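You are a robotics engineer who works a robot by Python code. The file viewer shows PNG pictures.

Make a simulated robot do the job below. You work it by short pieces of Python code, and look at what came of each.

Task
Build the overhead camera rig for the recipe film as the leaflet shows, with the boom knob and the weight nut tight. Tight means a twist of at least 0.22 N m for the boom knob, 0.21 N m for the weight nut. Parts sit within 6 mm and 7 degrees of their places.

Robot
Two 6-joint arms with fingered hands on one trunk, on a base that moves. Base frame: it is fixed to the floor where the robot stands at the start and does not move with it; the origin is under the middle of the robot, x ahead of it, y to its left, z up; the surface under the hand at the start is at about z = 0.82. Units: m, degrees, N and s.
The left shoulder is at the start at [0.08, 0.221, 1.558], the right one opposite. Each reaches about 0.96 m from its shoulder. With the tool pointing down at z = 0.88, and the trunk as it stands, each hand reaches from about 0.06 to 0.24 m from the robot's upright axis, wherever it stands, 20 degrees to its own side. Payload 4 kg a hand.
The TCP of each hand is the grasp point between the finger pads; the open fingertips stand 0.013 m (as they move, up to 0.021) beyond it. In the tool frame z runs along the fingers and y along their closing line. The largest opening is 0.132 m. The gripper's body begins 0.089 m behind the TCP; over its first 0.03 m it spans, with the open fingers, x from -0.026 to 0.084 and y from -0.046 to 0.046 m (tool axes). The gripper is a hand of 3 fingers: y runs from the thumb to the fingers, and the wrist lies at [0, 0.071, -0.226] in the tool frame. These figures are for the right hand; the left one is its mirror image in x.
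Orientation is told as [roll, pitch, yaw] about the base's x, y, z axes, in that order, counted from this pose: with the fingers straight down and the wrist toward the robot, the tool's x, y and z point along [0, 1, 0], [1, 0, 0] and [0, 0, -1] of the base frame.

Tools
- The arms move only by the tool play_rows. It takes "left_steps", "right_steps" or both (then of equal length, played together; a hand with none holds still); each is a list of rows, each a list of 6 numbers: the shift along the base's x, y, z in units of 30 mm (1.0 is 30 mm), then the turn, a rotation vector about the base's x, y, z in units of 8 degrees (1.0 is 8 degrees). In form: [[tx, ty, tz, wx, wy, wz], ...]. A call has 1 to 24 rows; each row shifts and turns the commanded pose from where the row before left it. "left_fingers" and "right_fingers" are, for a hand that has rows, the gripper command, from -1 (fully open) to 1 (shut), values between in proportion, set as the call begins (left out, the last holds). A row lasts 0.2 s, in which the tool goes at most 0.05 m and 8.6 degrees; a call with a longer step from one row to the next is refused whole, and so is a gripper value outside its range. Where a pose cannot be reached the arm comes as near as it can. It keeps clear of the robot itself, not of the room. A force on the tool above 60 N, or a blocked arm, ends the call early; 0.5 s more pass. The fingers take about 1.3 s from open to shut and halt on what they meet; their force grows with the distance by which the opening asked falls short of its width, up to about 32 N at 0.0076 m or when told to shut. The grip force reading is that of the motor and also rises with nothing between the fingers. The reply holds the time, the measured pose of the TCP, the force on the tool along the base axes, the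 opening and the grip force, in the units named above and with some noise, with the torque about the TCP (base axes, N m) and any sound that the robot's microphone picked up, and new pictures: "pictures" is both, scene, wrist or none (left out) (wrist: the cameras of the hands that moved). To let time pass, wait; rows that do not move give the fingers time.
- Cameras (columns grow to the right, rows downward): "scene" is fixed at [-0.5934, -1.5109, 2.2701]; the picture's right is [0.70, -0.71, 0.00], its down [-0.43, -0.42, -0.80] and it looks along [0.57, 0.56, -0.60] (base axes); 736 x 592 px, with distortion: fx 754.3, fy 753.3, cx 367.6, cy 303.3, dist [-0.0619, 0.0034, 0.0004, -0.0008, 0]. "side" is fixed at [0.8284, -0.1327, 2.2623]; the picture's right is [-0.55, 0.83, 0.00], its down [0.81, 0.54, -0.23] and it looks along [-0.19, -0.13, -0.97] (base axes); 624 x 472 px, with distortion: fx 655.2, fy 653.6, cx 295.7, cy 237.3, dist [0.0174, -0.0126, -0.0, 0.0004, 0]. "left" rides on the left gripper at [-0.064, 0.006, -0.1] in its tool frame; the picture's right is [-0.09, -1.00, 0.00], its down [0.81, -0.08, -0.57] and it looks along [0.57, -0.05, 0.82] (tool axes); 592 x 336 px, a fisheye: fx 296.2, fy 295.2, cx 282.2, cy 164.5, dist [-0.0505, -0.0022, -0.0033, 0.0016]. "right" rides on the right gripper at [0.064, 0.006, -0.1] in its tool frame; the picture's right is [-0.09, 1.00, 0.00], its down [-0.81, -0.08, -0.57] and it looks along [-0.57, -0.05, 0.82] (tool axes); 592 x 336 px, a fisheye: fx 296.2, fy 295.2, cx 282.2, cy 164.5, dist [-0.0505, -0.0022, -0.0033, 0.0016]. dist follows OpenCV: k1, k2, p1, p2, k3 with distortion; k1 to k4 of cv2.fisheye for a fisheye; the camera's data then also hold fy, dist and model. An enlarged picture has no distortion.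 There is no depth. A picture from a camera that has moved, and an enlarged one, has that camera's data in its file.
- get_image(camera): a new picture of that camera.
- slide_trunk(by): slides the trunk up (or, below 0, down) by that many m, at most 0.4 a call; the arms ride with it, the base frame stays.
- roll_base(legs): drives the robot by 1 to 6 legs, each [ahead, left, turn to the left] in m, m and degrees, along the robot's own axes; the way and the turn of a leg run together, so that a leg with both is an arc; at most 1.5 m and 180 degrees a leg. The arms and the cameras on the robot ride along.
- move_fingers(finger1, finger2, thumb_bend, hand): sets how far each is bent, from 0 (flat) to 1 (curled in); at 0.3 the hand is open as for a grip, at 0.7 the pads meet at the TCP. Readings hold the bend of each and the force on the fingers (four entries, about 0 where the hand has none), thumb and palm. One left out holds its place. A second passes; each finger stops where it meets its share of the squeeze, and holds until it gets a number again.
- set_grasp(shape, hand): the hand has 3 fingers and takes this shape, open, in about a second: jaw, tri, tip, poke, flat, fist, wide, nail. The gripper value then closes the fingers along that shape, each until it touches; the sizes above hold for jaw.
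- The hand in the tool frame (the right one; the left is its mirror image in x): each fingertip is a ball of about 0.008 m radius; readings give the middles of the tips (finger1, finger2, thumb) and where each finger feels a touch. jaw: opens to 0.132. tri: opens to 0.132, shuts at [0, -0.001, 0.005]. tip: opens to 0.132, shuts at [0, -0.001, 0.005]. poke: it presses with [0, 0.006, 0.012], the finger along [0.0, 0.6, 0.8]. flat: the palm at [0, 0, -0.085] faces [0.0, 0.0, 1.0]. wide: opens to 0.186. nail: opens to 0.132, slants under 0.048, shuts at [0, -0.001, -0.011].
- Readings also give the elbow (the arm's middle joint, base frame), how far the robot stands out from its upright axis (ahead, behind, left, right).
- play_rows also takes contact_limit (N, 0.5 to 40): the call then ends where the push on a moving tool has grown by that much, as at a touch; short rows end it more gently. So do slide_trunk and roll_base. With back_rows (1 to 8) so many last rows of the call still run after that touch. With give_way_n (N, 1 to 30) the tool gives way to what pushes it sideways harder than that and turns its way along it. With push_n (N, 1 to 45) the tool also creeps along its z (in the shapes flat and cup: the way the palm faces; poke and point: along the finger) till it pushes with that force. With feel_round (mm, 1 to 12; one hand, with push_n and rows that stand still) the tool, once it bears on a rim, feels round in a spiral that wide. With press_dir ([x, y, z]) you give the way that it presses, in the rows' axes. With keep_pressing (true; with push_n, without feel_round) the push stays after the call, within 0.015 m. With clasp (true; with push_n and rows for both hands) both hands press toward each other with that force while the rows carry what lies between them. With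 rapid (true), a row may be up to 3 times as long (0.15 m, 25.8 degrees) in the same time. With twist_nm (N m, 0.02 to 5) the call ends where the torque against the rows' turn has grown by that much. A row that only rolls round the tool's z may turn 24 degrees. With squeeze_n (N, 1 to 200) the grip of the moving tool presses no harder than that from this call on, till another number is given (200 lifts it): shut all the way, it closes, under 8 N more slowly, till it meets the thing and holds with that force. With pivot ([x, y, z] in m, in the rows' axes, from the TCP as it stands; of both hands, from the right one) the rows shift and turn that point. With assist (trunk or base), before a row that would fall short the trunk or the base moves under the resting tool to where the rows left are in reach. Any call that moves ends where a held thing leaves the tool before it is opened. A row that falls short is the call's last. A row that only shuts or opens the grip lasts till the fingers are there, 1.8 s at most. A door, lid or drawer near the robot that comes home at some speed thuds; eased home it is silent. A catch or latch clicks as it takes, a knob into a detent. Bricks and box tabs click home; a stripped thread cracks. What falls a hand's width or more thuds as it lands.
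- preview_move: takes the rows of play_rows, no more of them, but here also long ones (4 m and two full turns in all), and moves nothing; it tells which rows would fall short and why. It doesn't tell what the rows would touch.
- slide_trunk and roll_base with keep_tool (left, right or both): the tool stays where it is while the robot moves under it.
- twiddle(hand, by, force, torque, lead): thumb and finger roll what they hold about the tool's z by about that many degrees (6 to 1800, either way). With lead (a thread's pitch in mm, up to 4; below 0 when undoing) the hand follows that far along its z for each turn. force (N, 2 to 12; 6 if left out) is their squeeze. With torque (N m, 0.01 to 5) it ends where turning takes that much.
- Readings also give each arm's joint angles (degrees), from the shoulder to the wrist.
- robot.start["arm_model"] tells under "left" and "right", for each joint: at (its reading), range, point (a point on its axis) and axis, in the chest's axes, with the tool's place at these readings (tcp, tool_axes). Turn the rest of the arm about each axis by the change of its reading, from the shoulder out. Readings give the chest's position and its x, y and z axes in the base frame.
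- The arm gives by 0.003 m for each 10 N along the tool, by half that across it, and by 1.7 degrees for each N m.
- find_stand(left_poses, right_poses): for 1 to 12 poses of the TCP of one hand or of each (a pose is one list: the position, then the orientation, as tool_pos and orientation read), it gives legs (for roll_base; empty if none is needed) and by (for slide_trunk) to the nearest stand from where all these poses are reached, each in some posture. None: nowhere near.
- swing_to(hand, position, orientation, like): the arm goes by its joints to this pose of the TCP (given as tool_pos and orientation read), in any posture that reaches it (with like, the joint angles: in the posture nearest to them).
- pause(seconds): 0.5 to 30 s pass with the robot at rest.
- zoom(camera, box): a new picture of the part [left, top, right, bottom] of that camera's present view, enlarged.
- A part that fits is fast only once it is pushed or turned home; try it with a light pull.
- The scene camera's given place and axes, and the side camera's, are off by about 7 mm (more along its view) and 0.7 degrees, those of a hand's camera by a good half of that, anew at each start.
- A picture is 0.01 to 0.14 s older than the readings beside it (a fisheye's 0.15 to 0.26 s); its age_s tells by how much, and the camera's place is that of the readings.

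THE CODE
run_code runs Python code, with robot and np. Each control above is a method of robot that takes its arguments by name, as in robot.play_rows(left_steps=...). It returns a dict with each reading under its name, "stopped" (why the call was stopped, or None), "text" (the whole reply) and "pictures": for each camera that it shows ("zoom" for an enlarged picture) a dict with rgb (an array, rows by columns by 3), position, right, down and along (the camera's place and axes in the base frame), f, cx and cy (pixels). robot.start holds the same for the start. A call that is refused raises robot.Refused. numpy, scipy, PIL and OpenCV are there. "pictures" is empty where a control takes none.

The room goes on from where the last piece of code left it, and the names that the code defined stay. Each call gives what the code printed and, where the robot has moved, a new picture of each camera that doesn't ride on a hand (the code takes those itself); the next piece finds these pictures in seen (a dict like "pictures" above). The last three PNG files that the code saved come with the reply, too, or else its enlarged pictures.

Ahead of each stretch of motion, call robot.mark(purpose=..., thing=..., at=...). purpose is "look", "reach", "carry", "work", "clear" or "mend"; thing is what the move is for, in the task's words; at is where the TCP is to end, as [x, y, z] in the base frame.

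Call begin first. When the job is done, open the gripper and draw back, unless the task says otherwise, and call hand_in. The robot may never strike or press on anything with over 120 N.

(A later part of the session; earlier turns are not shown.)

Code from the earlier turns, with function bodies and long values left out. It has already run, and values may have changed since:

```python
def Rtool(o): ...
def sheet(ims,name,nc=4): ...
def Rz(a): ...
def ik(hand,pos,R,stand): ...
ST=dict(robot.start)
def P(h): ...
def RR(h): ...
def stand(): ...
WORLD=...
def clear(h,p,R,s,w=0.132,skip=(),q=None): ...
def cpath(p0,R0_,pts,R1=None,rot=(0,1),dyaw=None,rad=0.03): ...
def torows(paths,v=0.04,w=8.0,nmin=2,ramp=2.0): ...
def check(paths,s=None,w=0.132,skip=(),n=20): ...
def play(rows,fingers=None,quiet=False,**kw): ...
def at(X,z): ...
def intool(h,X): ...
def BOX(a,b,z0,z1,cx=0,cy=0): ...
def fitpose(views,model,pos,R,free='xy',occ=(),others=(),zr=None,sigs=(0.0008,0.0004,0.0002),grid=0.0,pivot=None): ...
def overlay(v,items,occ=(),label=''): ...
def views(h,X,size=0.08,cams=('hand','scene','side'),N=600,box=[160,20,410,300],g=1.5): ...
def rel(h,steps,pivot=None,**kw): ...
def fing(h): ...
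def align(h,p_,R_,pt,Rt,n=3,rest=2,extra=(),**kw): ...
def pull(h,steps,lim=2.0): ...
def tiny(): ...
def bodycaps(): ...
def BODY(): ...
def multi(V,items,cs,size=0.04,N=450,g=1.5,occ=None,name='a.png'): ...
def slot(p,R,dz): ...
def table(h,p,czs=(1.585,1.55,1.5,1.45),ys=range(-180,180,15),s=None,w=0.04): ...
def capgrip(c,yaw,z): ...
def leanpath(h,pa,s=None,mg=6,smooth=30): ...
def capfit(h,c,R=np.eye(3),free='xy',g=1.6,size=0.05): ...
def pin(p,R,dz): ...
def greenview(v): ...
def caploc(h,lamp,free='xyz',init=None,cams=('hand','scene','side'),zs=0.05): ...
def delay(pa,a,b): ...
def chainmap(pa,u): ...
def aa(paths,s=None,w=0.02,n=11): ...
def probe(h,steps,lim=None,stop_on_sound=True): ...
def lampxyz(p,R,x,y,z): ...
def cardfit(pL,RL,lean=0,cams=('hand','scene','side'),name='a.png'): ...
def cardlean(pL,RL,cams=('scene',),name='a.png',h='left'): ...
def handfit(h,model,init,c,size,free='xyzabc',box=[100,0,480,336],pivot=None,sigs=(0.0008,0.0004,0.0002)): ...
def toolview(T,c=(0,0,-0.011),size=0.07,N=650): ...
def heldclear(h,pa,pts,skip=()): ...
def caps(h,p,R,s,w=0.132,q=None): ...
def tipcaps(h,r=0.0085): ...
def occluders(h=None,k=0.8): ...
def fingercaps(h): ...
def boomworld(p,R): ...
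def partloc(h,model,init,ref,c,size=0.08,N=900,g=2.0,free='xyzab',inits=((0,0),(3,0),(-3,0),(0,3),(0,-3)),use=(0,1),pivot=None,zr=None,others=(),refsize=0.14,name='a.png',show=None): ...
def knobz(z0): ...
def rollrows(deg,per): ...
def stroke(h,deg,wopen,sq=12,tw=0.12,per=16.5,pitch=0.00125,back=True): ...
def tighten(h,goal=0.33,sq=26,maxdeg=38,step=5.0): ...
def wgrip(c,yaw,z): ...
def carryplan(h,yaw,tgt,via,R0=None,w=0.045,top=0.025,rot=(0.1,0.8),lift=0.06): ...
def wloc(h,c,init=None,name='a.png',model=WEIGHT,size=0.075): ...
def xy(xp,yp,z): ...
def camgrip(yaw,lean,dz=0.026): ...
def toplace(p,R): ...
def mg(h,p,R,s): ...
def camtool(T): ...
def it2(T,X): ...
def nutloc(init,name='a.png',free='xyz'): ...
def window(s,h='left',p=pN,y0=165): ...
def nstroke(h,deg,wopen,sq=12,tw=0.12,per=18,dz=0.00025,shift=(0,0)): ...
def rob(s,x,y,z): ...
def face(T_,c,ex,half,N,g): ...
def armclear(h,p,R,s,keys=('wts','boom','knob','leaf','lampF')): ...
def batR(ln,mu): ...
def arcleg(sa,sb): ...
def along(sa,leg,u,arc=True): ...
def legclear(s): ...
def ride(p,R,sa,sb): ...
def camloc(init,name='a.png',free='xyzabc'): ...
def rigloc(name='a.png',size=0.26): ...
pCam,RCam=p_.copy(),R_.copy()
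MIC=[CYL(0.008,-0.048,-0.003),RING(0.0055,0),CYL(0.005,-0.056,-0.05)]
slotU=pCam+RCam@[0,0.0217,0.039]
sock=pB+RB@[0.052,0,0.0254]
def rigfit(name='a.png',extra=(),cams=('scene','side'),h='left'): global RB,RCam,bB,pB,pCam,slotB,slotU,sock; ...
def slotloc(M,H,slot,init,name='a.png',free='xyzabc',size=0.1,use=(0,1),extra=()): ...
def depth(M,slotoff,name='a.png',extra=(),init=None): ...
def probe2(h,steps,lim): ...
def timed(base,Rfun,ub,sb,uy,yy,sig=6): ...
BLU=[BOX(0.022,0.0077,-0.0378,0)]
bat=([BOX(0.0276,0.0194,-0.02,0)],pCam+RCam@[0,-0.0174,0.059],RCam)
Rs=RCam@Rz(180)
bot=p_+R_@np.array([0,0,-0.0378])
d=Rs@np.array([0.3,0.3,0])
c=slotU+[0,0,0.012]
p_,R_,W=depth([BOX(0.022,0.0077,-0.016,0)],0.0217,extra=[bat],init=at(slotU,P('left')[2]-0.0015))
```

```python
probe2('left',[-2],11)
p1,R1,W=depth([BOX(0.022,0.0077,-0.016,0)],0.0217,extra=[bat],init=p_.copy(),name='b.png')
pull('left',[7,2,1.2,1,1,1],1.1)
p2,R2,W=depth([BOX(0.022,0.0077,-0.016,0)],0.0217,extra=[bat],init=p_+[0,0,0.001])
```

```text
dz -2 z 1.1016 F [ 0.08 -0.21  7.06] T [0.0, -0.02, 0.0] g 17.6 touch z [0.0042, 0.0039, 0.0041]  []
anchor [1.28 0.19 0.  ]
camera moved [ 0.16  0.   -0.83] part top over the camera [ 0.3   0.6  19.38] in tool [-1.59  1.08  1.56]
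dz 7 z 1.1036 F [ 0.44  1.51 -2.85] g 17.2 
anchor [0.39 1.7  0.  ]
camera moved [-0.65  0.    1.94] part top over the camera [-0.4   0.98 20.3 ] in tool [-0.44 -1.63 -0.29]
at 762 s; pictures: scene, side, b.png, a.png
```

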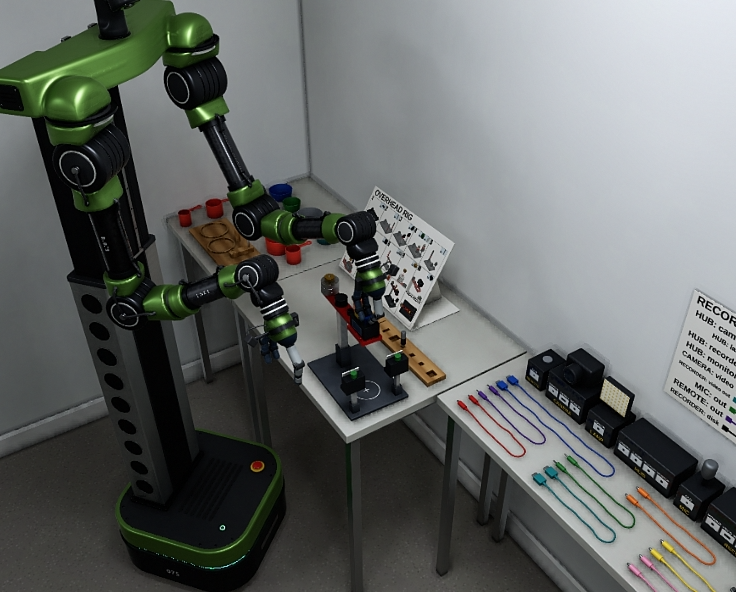

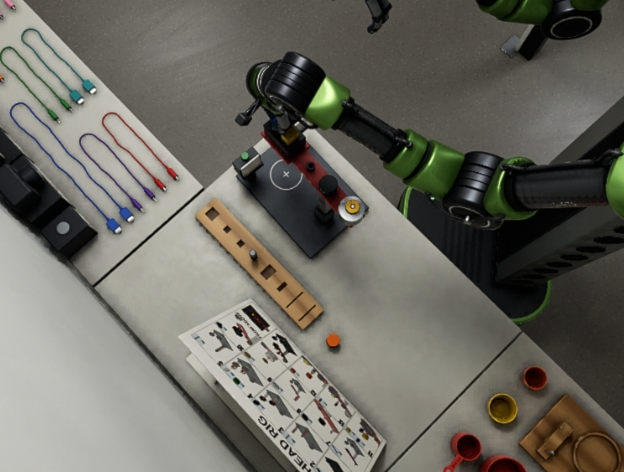

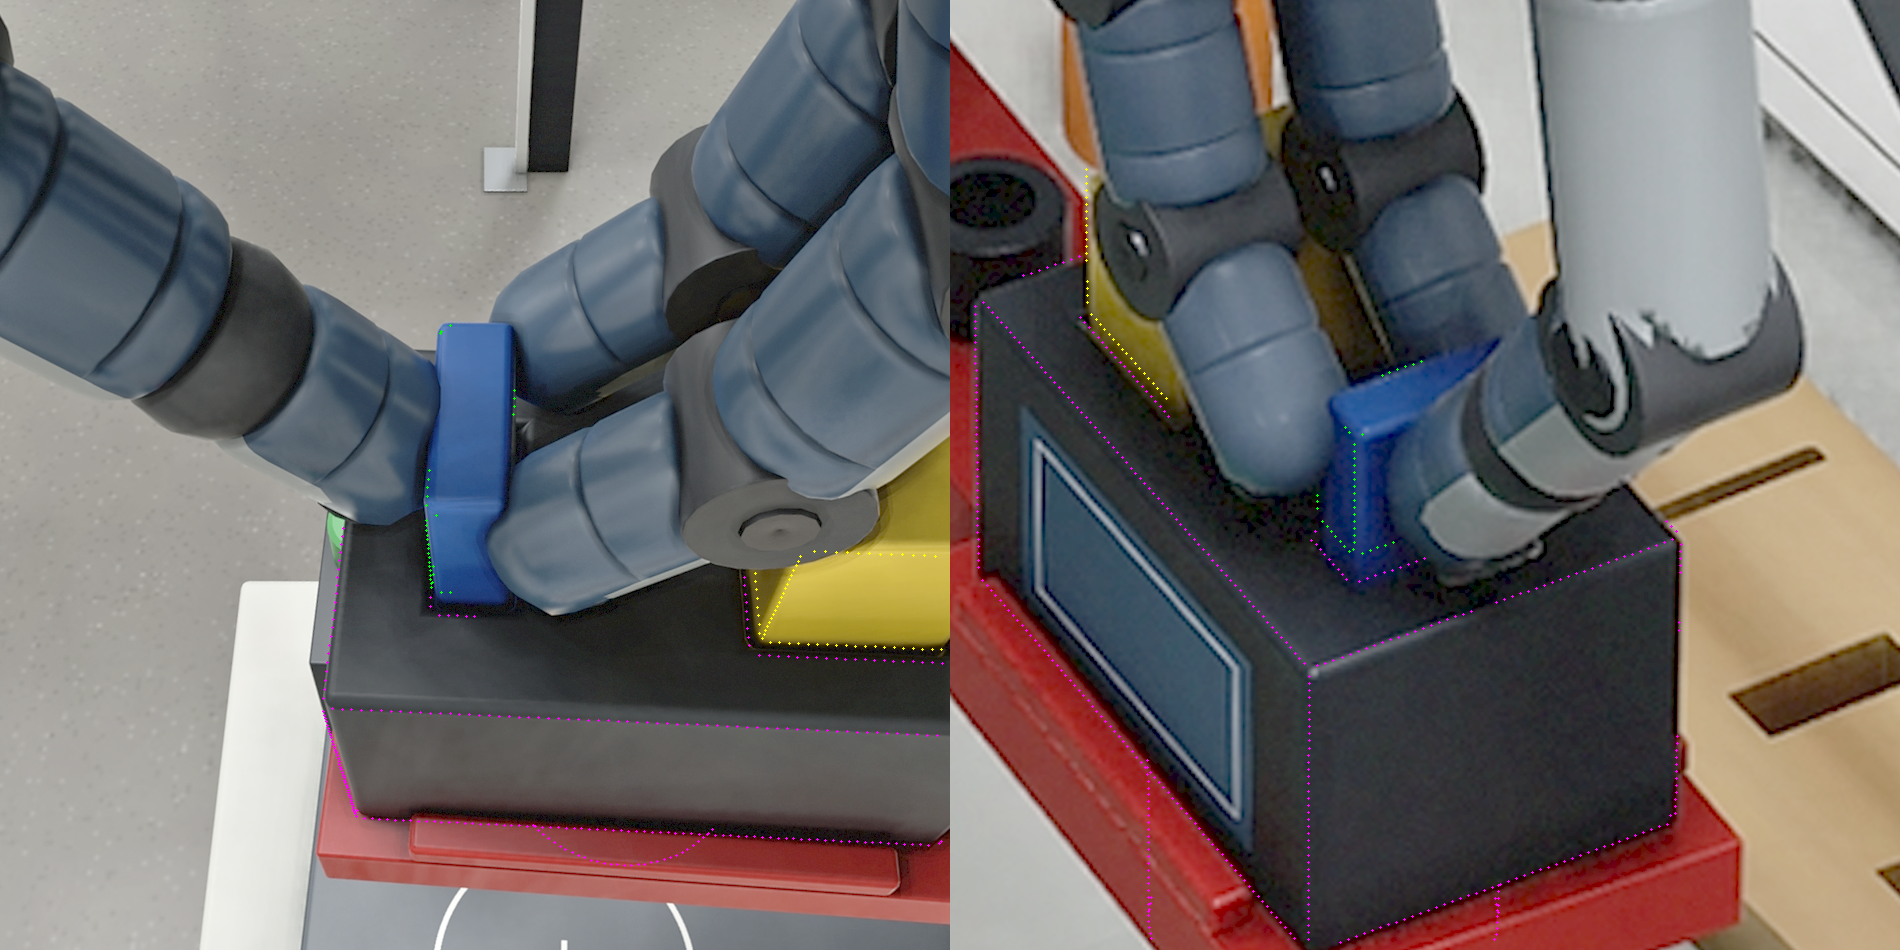

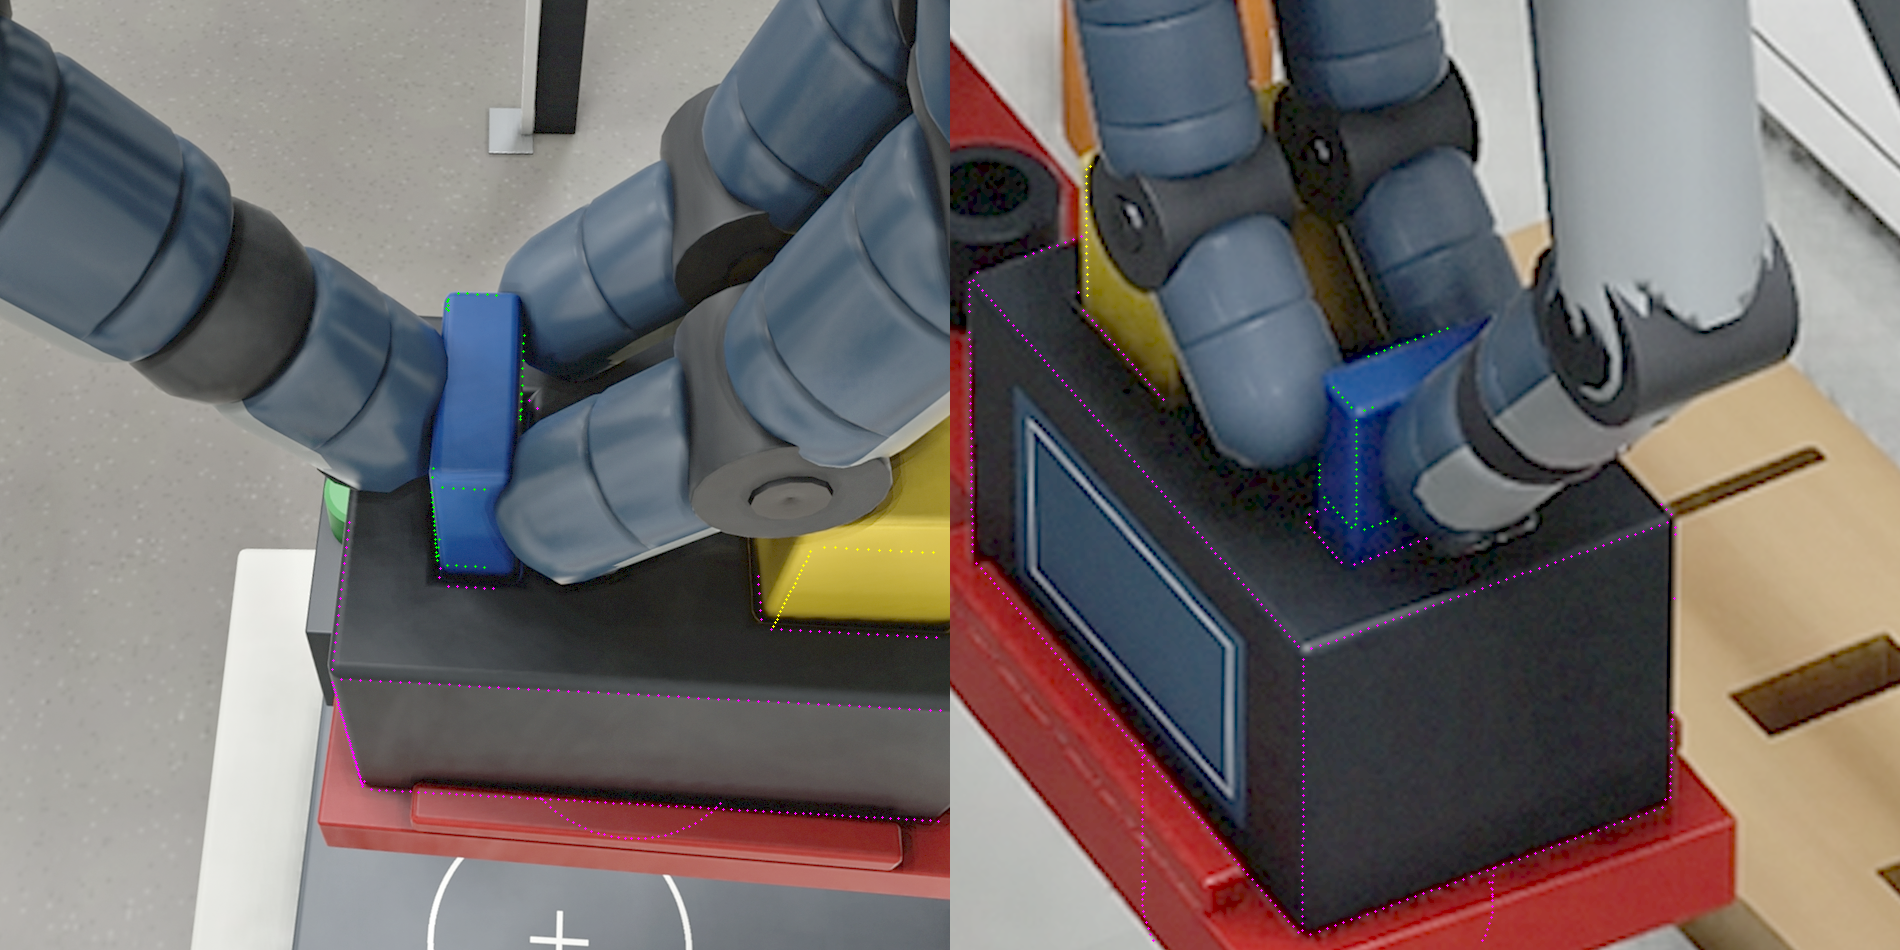

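```python
probe2('left',[-8.5,-2,-2],10.5)
p1,R1,W=depth([BOX(0.022,0.0077,-0.016,0)],0.0217,extra=[bat],init=p1.copy())
```

```text
dz -8.5 z 1.1011 F [0.67 0.7  5.94] T [0.01, -0.05, 0.01] g 17.2 touch z [0.0043, 0.0041, 0.0042]  []
dz -2 z 1.1004 F [0.37 1.27 9.17] T [-0.01, -0.03, 0.01] g 16.7 touch z [0.0033, 0.0041, 0.0033]  []
dz -2 z 1.0992 F [ 0.34  1.4  12.52] T [-0.01, -0.06, 0.05] g 17.0 touch z [0.004, 0.0034, 0.0038]  []
anchor [-0.05 -2.22  0.  ]
camera moved [ 1.26  0.   -2.23] part top over the camera [-0.14  0.41 18.56] in tool [-2.47  1.65  1.4 ]
at 764 s; pictures: scene, side, a.png
```

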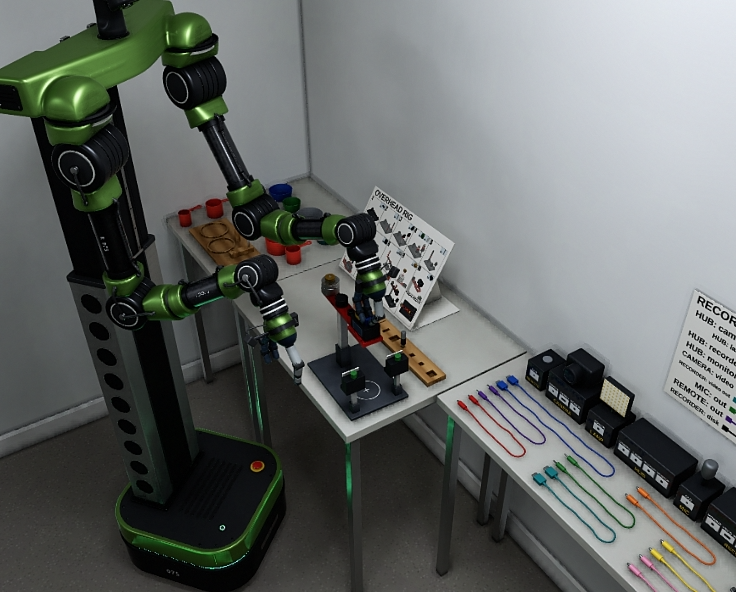

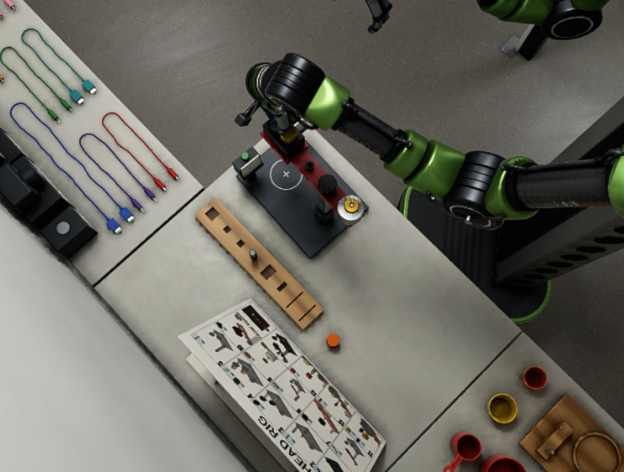

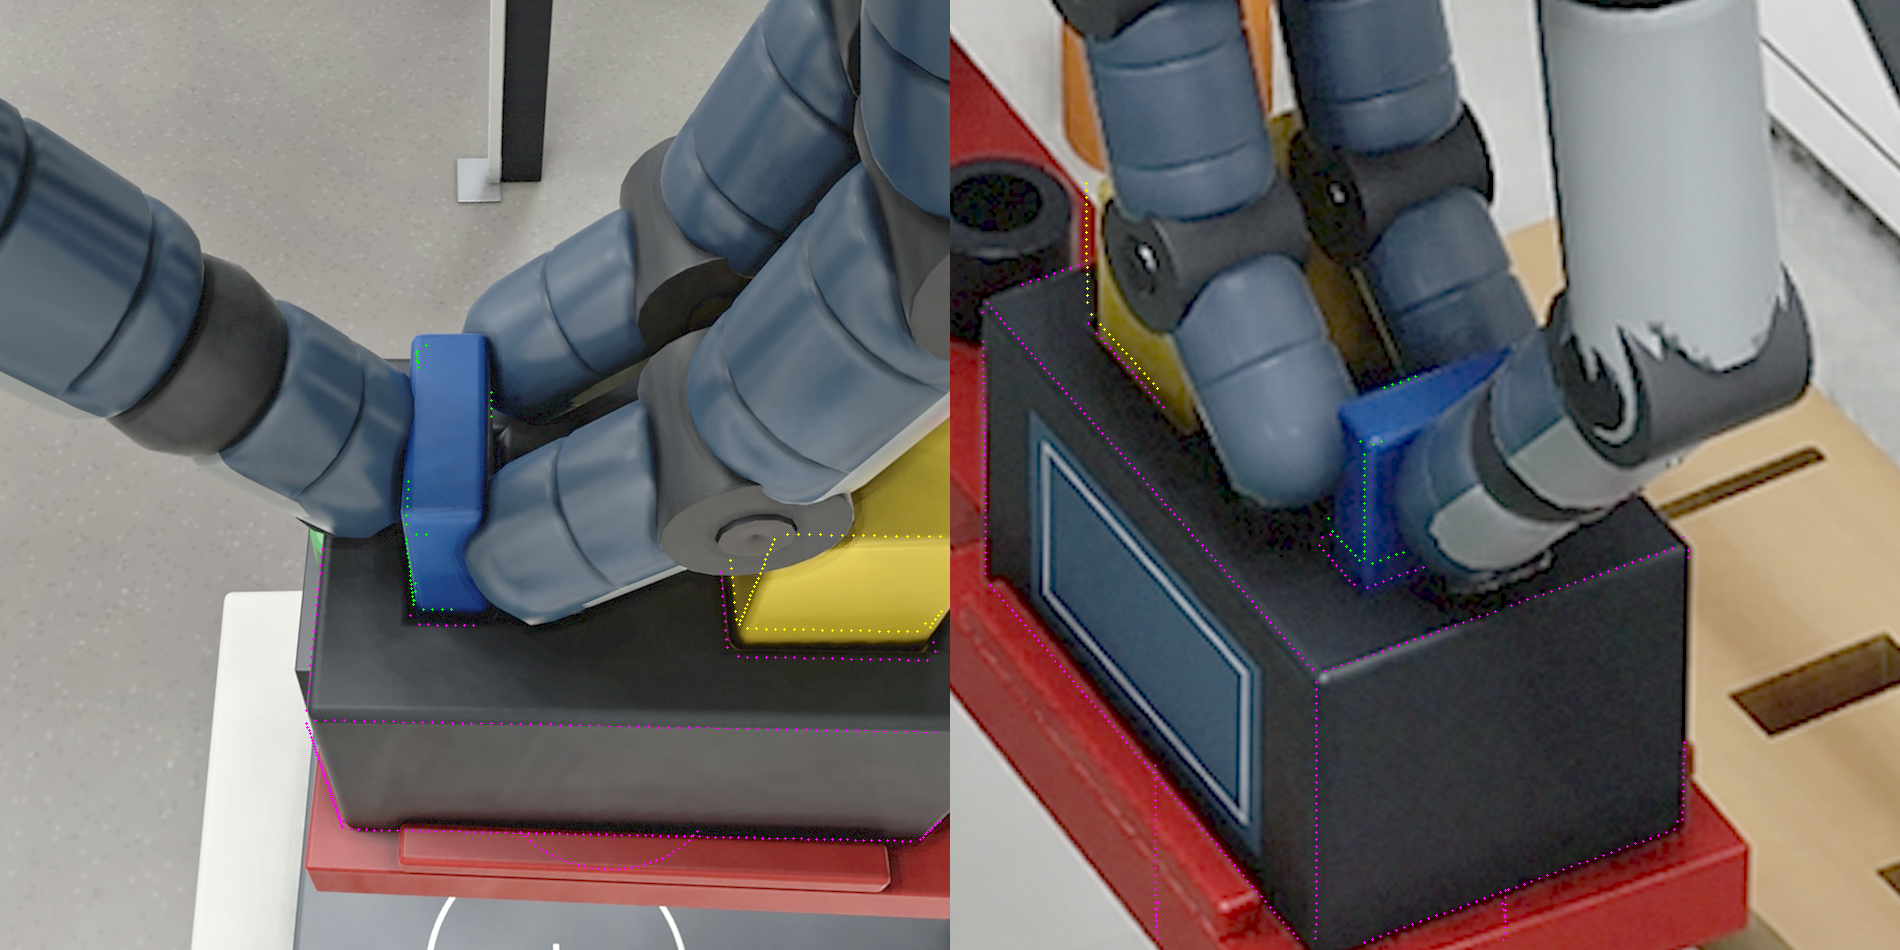

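```python
pM=np.array([0.6511,-0.3730,0.8895])
s=stand()
g=np.mgrid[-0.011:0.0111:0.0037,-0.004:0.0041:0.004,0:0.0191:0.00475].reshape(3,-1).T
WORLD['blu']=slotU+g@RCam.T
for y in (40,50,60,70,80,90,100):
    R=Rtool([0,0,y]); t=pM+[0,0,-0.012]-R@np.array([0,0.0027,0])
    q,m,D=ik('left',t,R,s)
    t2=sock+[0,0,0.056-0.012]-R@np.array([0,0.0027,0]); q2,m2,D2=ik('left',t2,R,s)
    print(y,'pick',round(m,1),round(D,3),clear('left',t,R,s,0.04,skip=('mic','rack')),armclear('left',t,R,s),'| place',round(m2,1),round(D2,3),clear('left',t2,R,s,0.035,skip=('sockM',)) if q2 is not None else None)
pF=np.array([0.7052,-0.1277,0.846])
for y in (50,60,70,80,90,100,110,120):
    R=Rtool([0,0,y]); t=pF+[0,0,-0.005]
    q,m,D=ik('left',t,R,s)
    print(y,'foam',round(m,1),round(D,3),clear('left',t,R,s,0.05,skip=('foam',)) if q is not None else None,armclear('left',t,R,s))
print(ST['left_joint angles'])
```

```text
40 pick -3.5 0.728 (0.071, 'tip', 'leaf') (-1,) | place 20.1 0.511 (0.015, 'tip', 'cam')
50 pick 0.9 0.719 (0.071, 'tip', 'leaf') (0.092, 'fore', 'wts') | place 25.3 0.502 (0.013, 'tip', 'cam')
60 pick 5.0 0.711 (0.071, 'tip', 'leaf') (0.077, 'fore', 'wts') | place 30.0 0.494 (0.012, 'tip', 'bat')
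70 pick 8.8 0.703 (0.066, 'fore', 'wts') (0.066, 'fore', 'wts') | place 24.2 0.487 (0.011, 'tip', 'bat')
80 pick 12.0 0.697 (0.057, 'fore', 'wts') (0.057, 'fore', 'wts') | place 14.1 0.482 (0.011, 'tip', 'bat')
90 pick 14.7 0.692 (0.048, 'fore', 'wts') (0.048, 'fore', 'wts') | place 3.5 0.479 (0.012, 'tip', 'bat')
100 pick 16.6 0.688 (0.04, 'fore', 'wts') (0.04, 'fore', 'wts') | place -7.4 0.478 (0.013, 'tip', 'cam')
50 foam 29.0 0.663 (0.023, 'tip', 'rack') (0.049, 'cam', 'leaf')
60 foam 32.7 0.656 (0.021, 'tip', 'rack') (0.046, 'cam', 'leaf')
70 foam 36.4 0.648 (0.02, 'tip', 'rack') (0.044, 'cam', 'leaf')
80 foam 40.0 0.641 (0.019, 'tip', 'rack') (0.045, 'cam', 'leaf')
90 foam 43.3 0.634 (0.02, 'tip', 'rack') (0.047, 'cam', 'leaf')
100 foam 46.3 0.628 (0.022, 'tip', 'rack') (0.051, 'cam', 'leaf')
110 foam 48.8 0.623 (0.025, 'tip', 'rack') (0.056, 'cam', 'leaf')
120 foam 37.8 0.62 (0.028, 'tip', 'rack') (0.062, 'cam', 'leaf')
[-19.2, 21.3, 0.0, 88.4, 12.1, -75.0, 161.9]
at 764 s; pictures: none, as the robot has not moved
```

```python
robot.mark(purpose='clear',thing='blue card',at=[0.4395,-0.449,1.145])
r=rel('left',[((0,0,7.5),None,2),((0,0,0),None,1)])
r=rel('left',[((0,0,0),None,2)],fingers={'left':0.78})
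fing('left')
Rm=Rtool([0,0,76]); tM=pM+[0,0,-0.012]-Rm@np.array([0,0.0027,0])
pa=cpath(P('left'),RR('left'),[P('left')+[0,0,0.045],at(tM,1.10)+[-0.03,-0.01,0],at(tM,0.922)],Rm,rot=(0.12,0.6),rad=[0.025,0.09])
cl=[clear('left',*pa[i],stand(),0.03) for i in range(0,201,10)]; print([(c[0],c[1][:3],c[2]) for c in cl]); check({'left':pa},w=0.03)
tiny()
```

```text
t 764.5 stopped None
 left [0.4389, -0.4515, 1.1011] [0.9, -3.5, 78.9] F[0.1, 0.4, 4.7] T[0.0, -0.02, 0.03] w 0.0058 g 17.2
 left_touch: [[-0.0101, 0.0041, 0.0048], [0.0098, 0.0048, 0.0036], [-0.0002, -0.0045, 0.002]] | left joints allow a turn about the tool's z of: [90.0, -10.0]
t 766.0 stopped None
 left [0.439, -0.4512, 1.1016] [0.9, -3.7, 79.0] F[-0.3, 0.2, 0.1] T[-0.05, 0.01, 0.03] w 0.0121 g 0.1
 left_mean force: [-0.36, 0.48, 0.48] | right_mean force: [-0.06, 0.12, 0.03] | left joints allow a turn about the tool's z of: [90.0, -10.0]
  tips [[-0.0124, 0.013, 0.0047], [0.0114, 0.0126, 0.0048], [-0.0002, -0.014, 0.0034]] forces [0.2, 0.2, 0.0, 0.0, 0.0, 0.0] bend [0.68, 0.67, 0.67]
[(-0.003, 'tip', 'bat'), (0.009, 'tip', 'bat'), (0.025, 'tip', 'bat'), (0.026, 'tip', 'bat'), (0.023, 'tip', 'bat'), (0.027, 'tip', 'bat'), (0.04, 'tip', 'bat'), (0.054, 'tip', 'cam'), (0.068, 'tip', 'cam'), (0.083, 'tip', 'cam'), (0.094, 'tip', 'knob'), (0.101, 'tip', 'knob'), (0.108, 'tip', 'knob'), (0.109, 'for', 'wts'), (0.106, 'for', 'wts'), (0.103, 'for', 'wts'), (0.098, 'for', 'wts'), (0.079, 'tip', 'mic'), (0.06, 'tip', 'mic'), (0.041, 'tip', 'mic'), (0.023, 'tip', 'mic')]
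left clear (-0.003, 'tip', 'bat', 0) margin 9.1 Dmax 0.666 zmin 0.922 maxjump 5.0 end [  7.  22.  57.  36. -55. 117.]
arm-arm 0.158
at 766 s; pictures: scene, side, t.png
```

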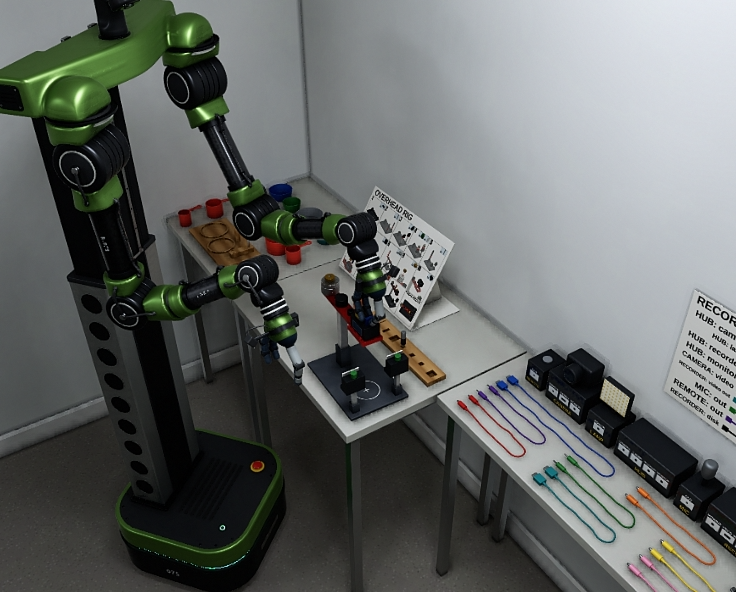

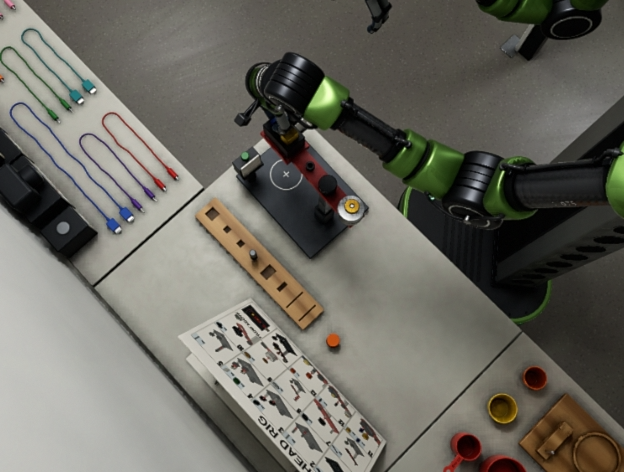

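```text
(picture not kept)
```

```python
rows=torows({'left':pa},v=0.035)['left']; z=P('left')[2]+np.cumsum(rows[:,2])*0.03; k=int(np.argmax(z>1.135))+1; print(len(rows),k,np.round(z,3))
r=play({'left':rows[:k]},quiet=True)
if not r['stopped']:
    robot.mark(purpose='reach',thing='microphone',at=tM.tolist())
    r=play({'left':np.vstack([rows[k:],np.zeros((2,6))])},fingers={'left':0.42})
c=pM+[0,0,-0.025]; W=views('left',c,0.09,('hand','scene','side'),1000,box=[100,0,480,336]); oc=occluders()
p,R=fitpose(W[1:],MIC,pM,np.eye(3),'xyz',oc,sigs=(0.0008,0.0004,0.0002)); print('fixed',np.round(p,4))
ph,Rh=fitpose(W[:1],MIC,p,np.eye(3),'xy',oc,sigs=(0.001,0.0005,0.0002)); print('hand',np.round(ph,4),it2(W[0].T,ph),intool('left',ph))
sheet([overlay(W[0],[(MIC,ph,Rh)],oc)]+[overlay(W[1],[(MIC,p,R)],oc)],'a.png',2)
```

```text
13 2 [1.115 1.14  1.137 1.128 1.12  1.108 1.089 1.062 1.03  0.997 0.963 0.936
 0.922]
t 770.5 stopped None
 left [0.6518, -0.3741, 0.9197] [-0.1, 0.0, 76.0] F[0.7, -0.1, 0.5] T[0.02, -0.03, -0.01] w 0.0376 g 0.0
 left_mean force: [0.1, -0.13, -0.3] | right_mean force: [-0.06, -0.14, -0.39] | left joints allow a turn about the tool's z of: [60.0, -30.0]
fixed [ 0.7197 -0.3106  0.8143]
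hand [ 0.7197 -0.3106  0.8143] [-49.76  76.23 103.66] [-50.35  78.04 105.47]
at 771 s; pictures: scene, side, a.png
```

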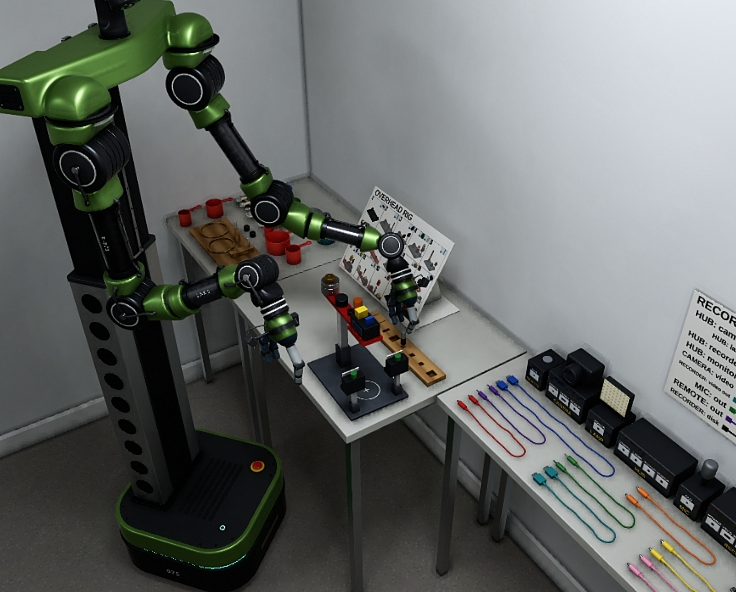

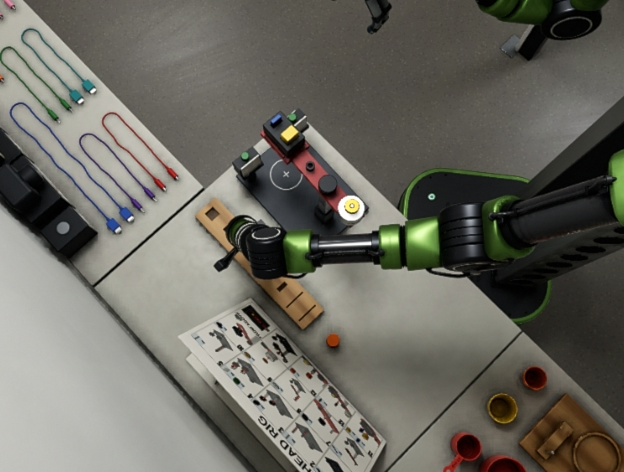

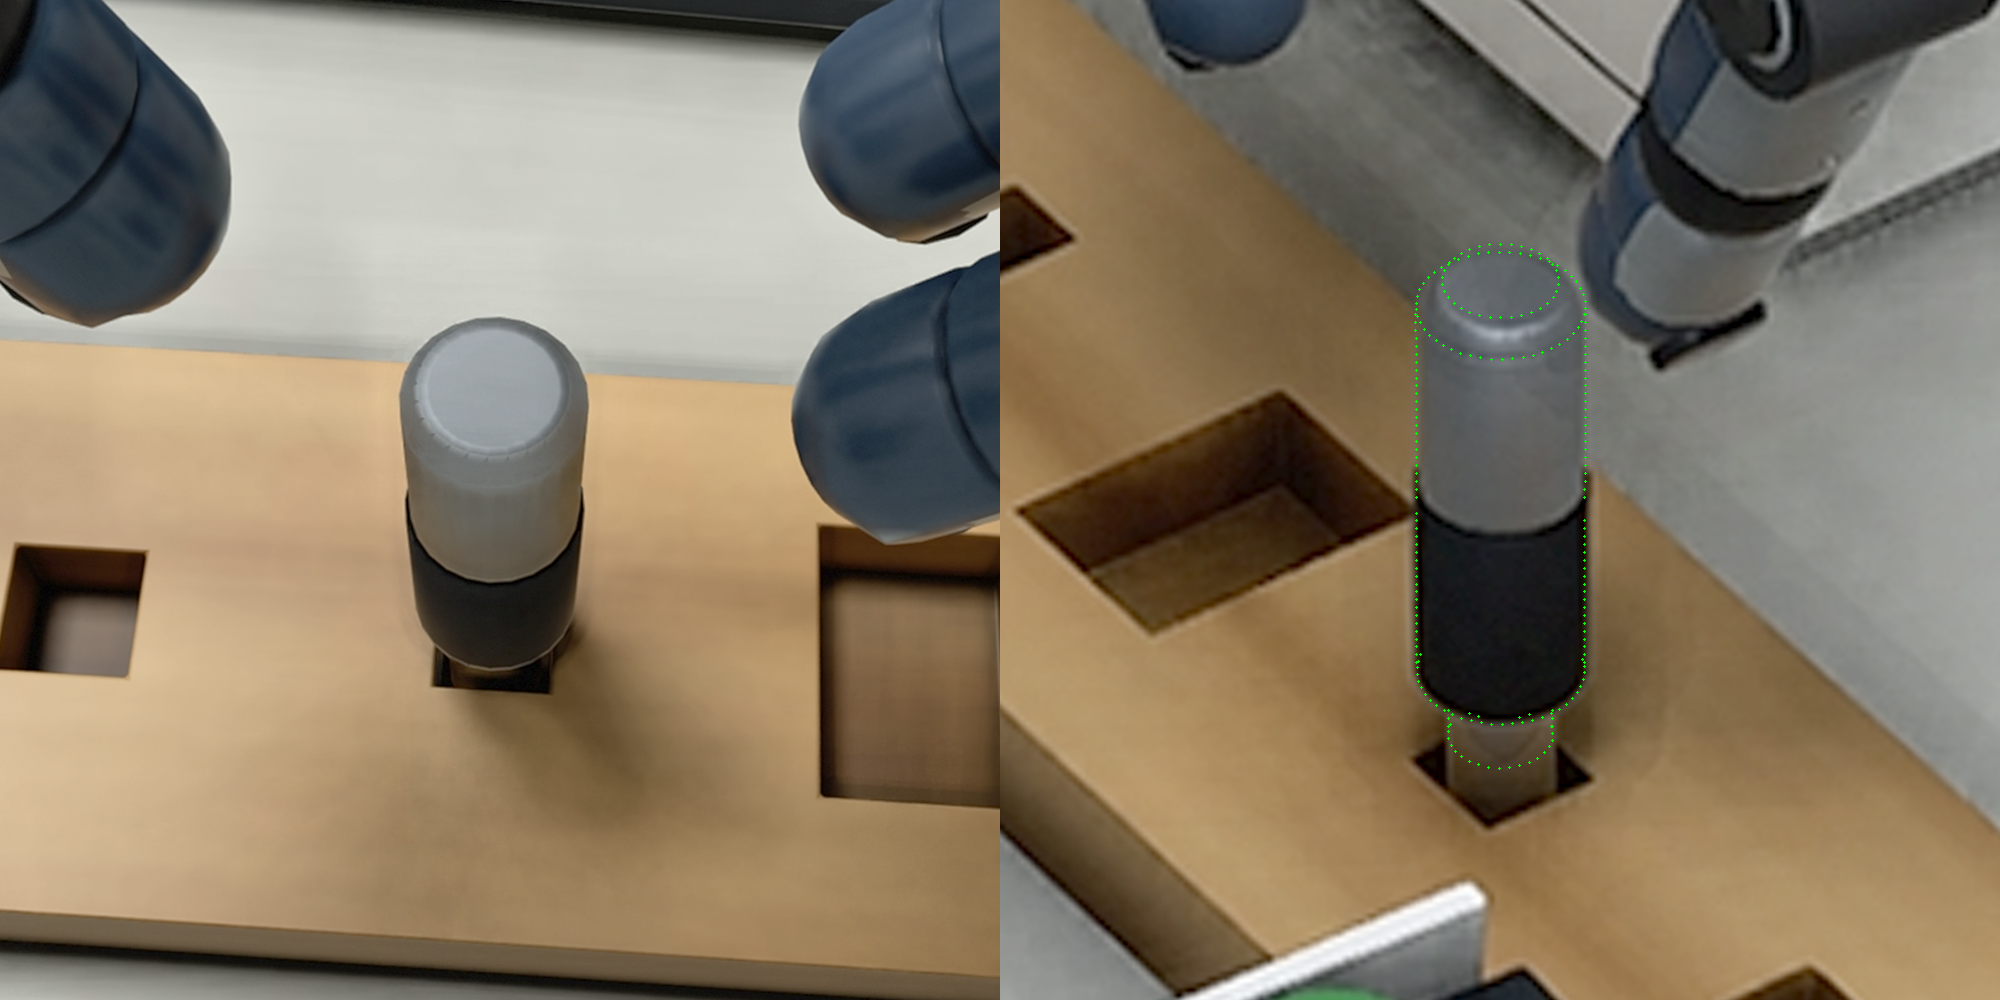

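```python
p,R=fitpose(W[:2],MIC,pM,np.eye(3),'xyz',oc,sigs=(0.001,0.0005,0.0002)); print('both',np.round(p,4),it2(W[0].T,p),intool('left',p))
ph,Rh=fitpose(W[:1],MIC,at(p,0.8895),np.eye(3),'xy',oc,sigs=(0.001,0.0005,0.0002)); print('hand',np.round(ph,4),it2(W[0].T,ph),intool('left',ph))
fing('left')
sheet([overlay(W[0],[(MIC,p,R)],oc)]+[overlay(W[1],[(MIC,p,R)],oc)],'a.png',2)
rigfit(name='b.png',extra=[bat])
```

```text
both [ 0.651  -0.3735  0.8864] [ 1.59 -1.45 31.49] [ 0.99  0.37 33.3 ]
hand [ 0.6527 -0.3738  0.8895] [-0.18 -1.28 28.39] [-0.77  0.54 30.2 ]
  tips [[-0.012, 0.0269, 0.0045], [0.0122, 0.0264, 0.0054], [0.0007, -0.028, 0.0043]] forces [0.1, 0.0, 0.0, 0.0, 0.0, 0.0] bend [0.58, 0.59, 0.58]
boom [ 0.4817 -0.3009  1.0315] [-1.00e-01  3.00e-01 -1.06e+02] cam [ 0.4454 -0.4271  1.0426] [-3.000e-01 -1.000e-01  1.654e+02] in boom [131.3  -0.   11.8]
at 771 s; pictures: a.png, b.png
```

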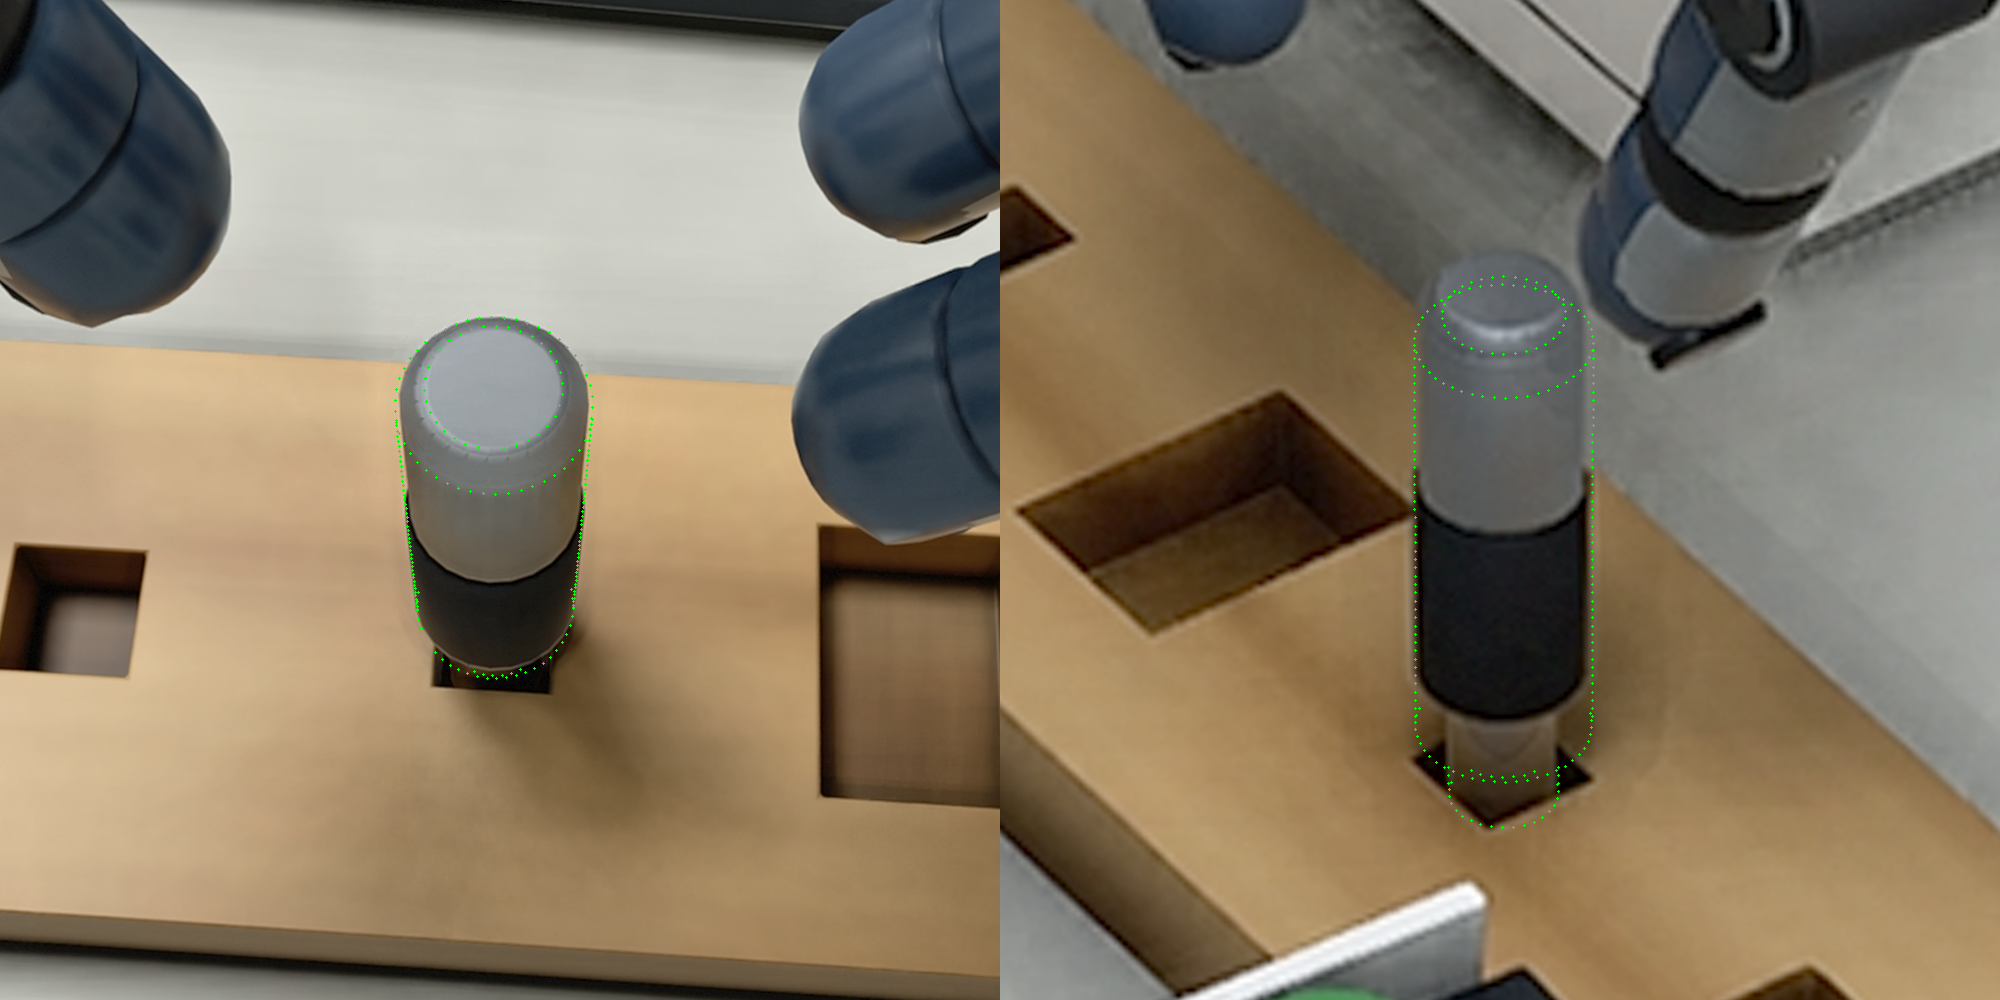

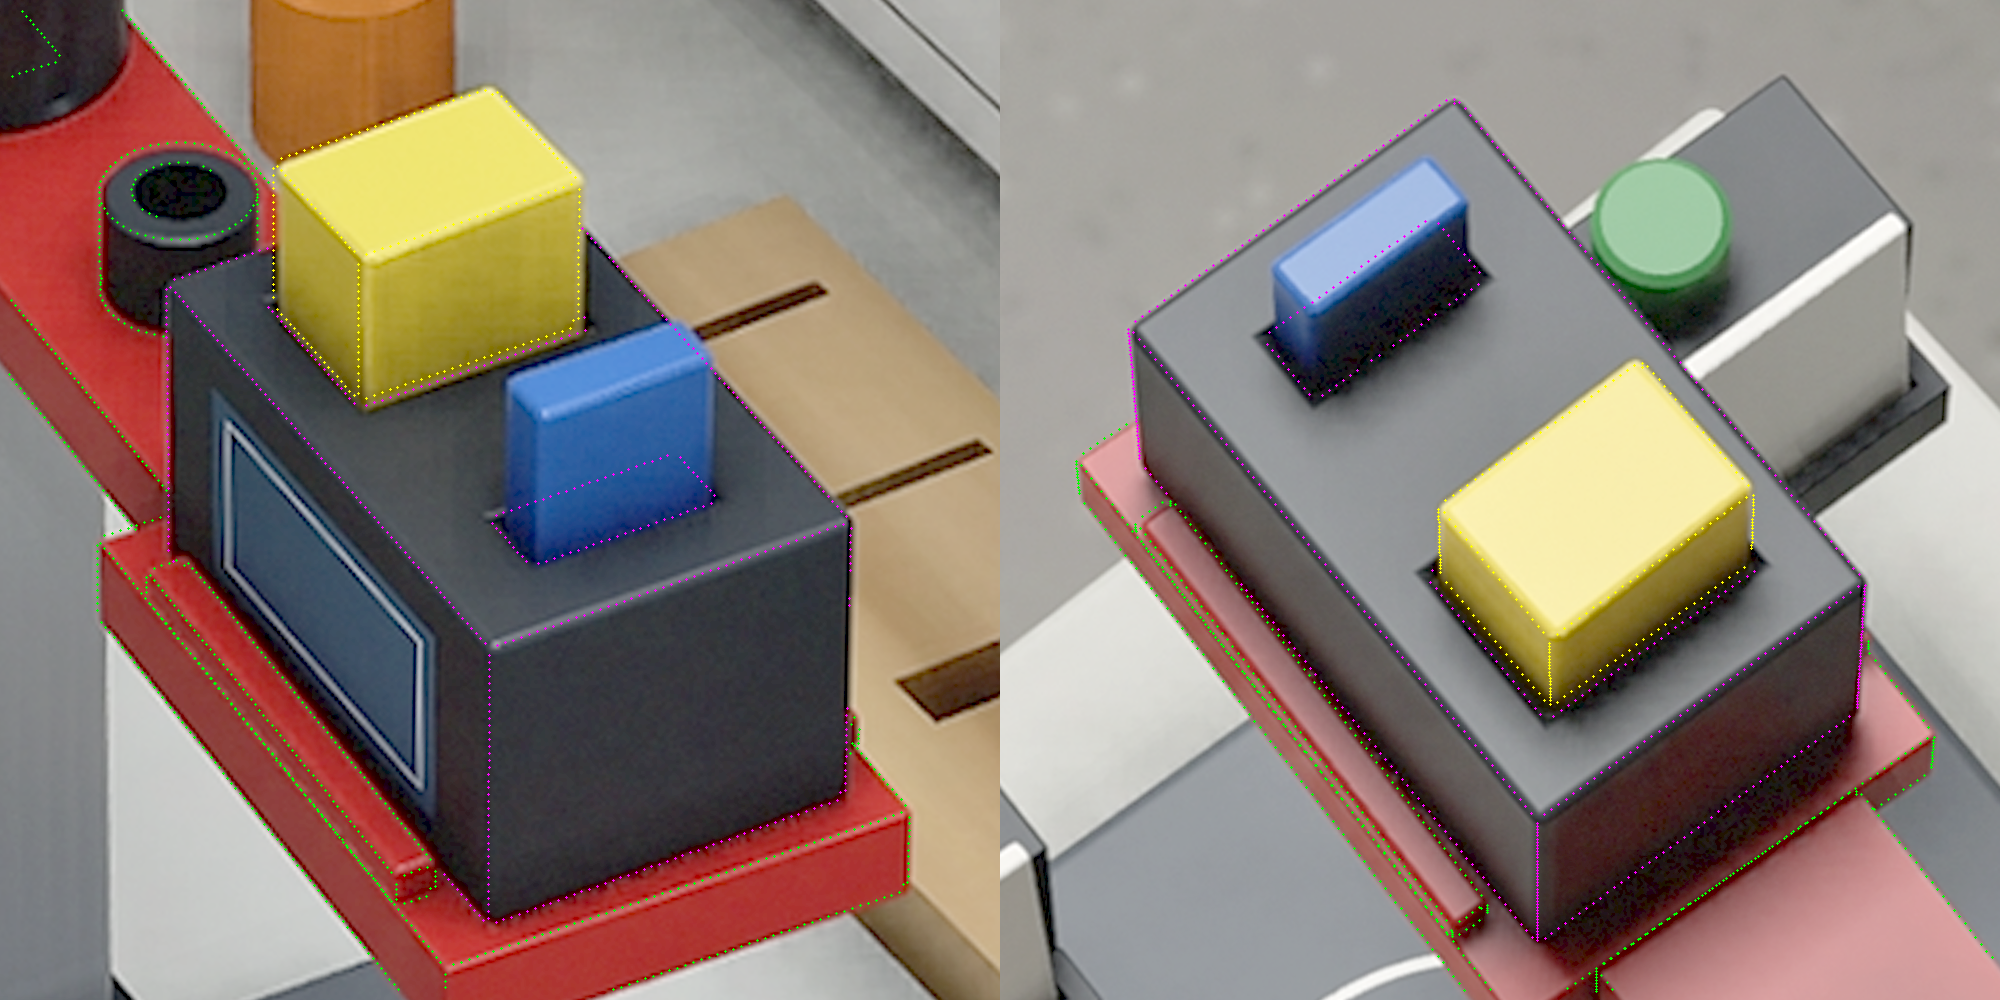

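```python
MIC=[('cyl',0,0,-0.023,-0.0025,0.0076,0.0076),('ring',0,0,0,0,0.0058,0.0058),('cyl',0,0,-0.0455,-0.0235,0.008,0.008),('cyl',0,0,-0.054,-0.047,0.005,0.005)]
p,R=fitpose(W[:2],MIC,pM,np.eye(3),'xyz',oc,sigs=(0.001,0.0005,0.0002)); e=it2(W[0].T,p); print('both',np.round(p,4),e,intool('left',p))
ph,Rh=fitpose(W[:1],MIC,at(p,0.8895),np.eye(3),'xyz',oc,sigs=(0.0005,0.0002)); print('hand',np.round(ph,4),it2(W[0].T,ph))
sheet([overlay(W[0],[(MIC,p,R)],oc)]+[overlay(W[1],[(MIC,p,R)],oc)],'a.png',2)
d=RR('left')@(e-np.array([0,2.0,-13.0])); print(d)
if abs(e[2]-29.5)<2.5:
    r=rel('left',[((d[0],d[1],-14),None,1),((0,0,d[2]+14+8),None,1),((0,0,-8),None,1),((0,0,0),None,3)],fingers={'left':0.62})
    W=views('left',pM+[0,0,-0.02],0.09,('hand','scene'),1000,box=[100,0,480,336]); oc=occluders()
    ph,Rh=fitpose(W[:1],MIC,p,np.eye(3),'xyz',tipcaps('left',0.011),sigs=(0.001,0.0005,0.0002)); print('hand',np.round(ph,4),it2(W[0].T,ph)); fing('left')
    sheet([overlay(W[0],[(MIC,ph,Rh)],oc)]+[overlay(W[1],[(MIC,p,R)],oc)],'b.png',2)
```

```text
both [ 0.6509 -0.3735  0.8909] [ 1.71 -1.44 26.95] [ 1.12  0.38 28.76]
hand [ 0.6517 -0.3736  0.8881] [ 0.9  -1.37 29.75]
[ -2.42375977  -2.9409997  -39.95292366]
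at 771 s; pictures: a.png
```

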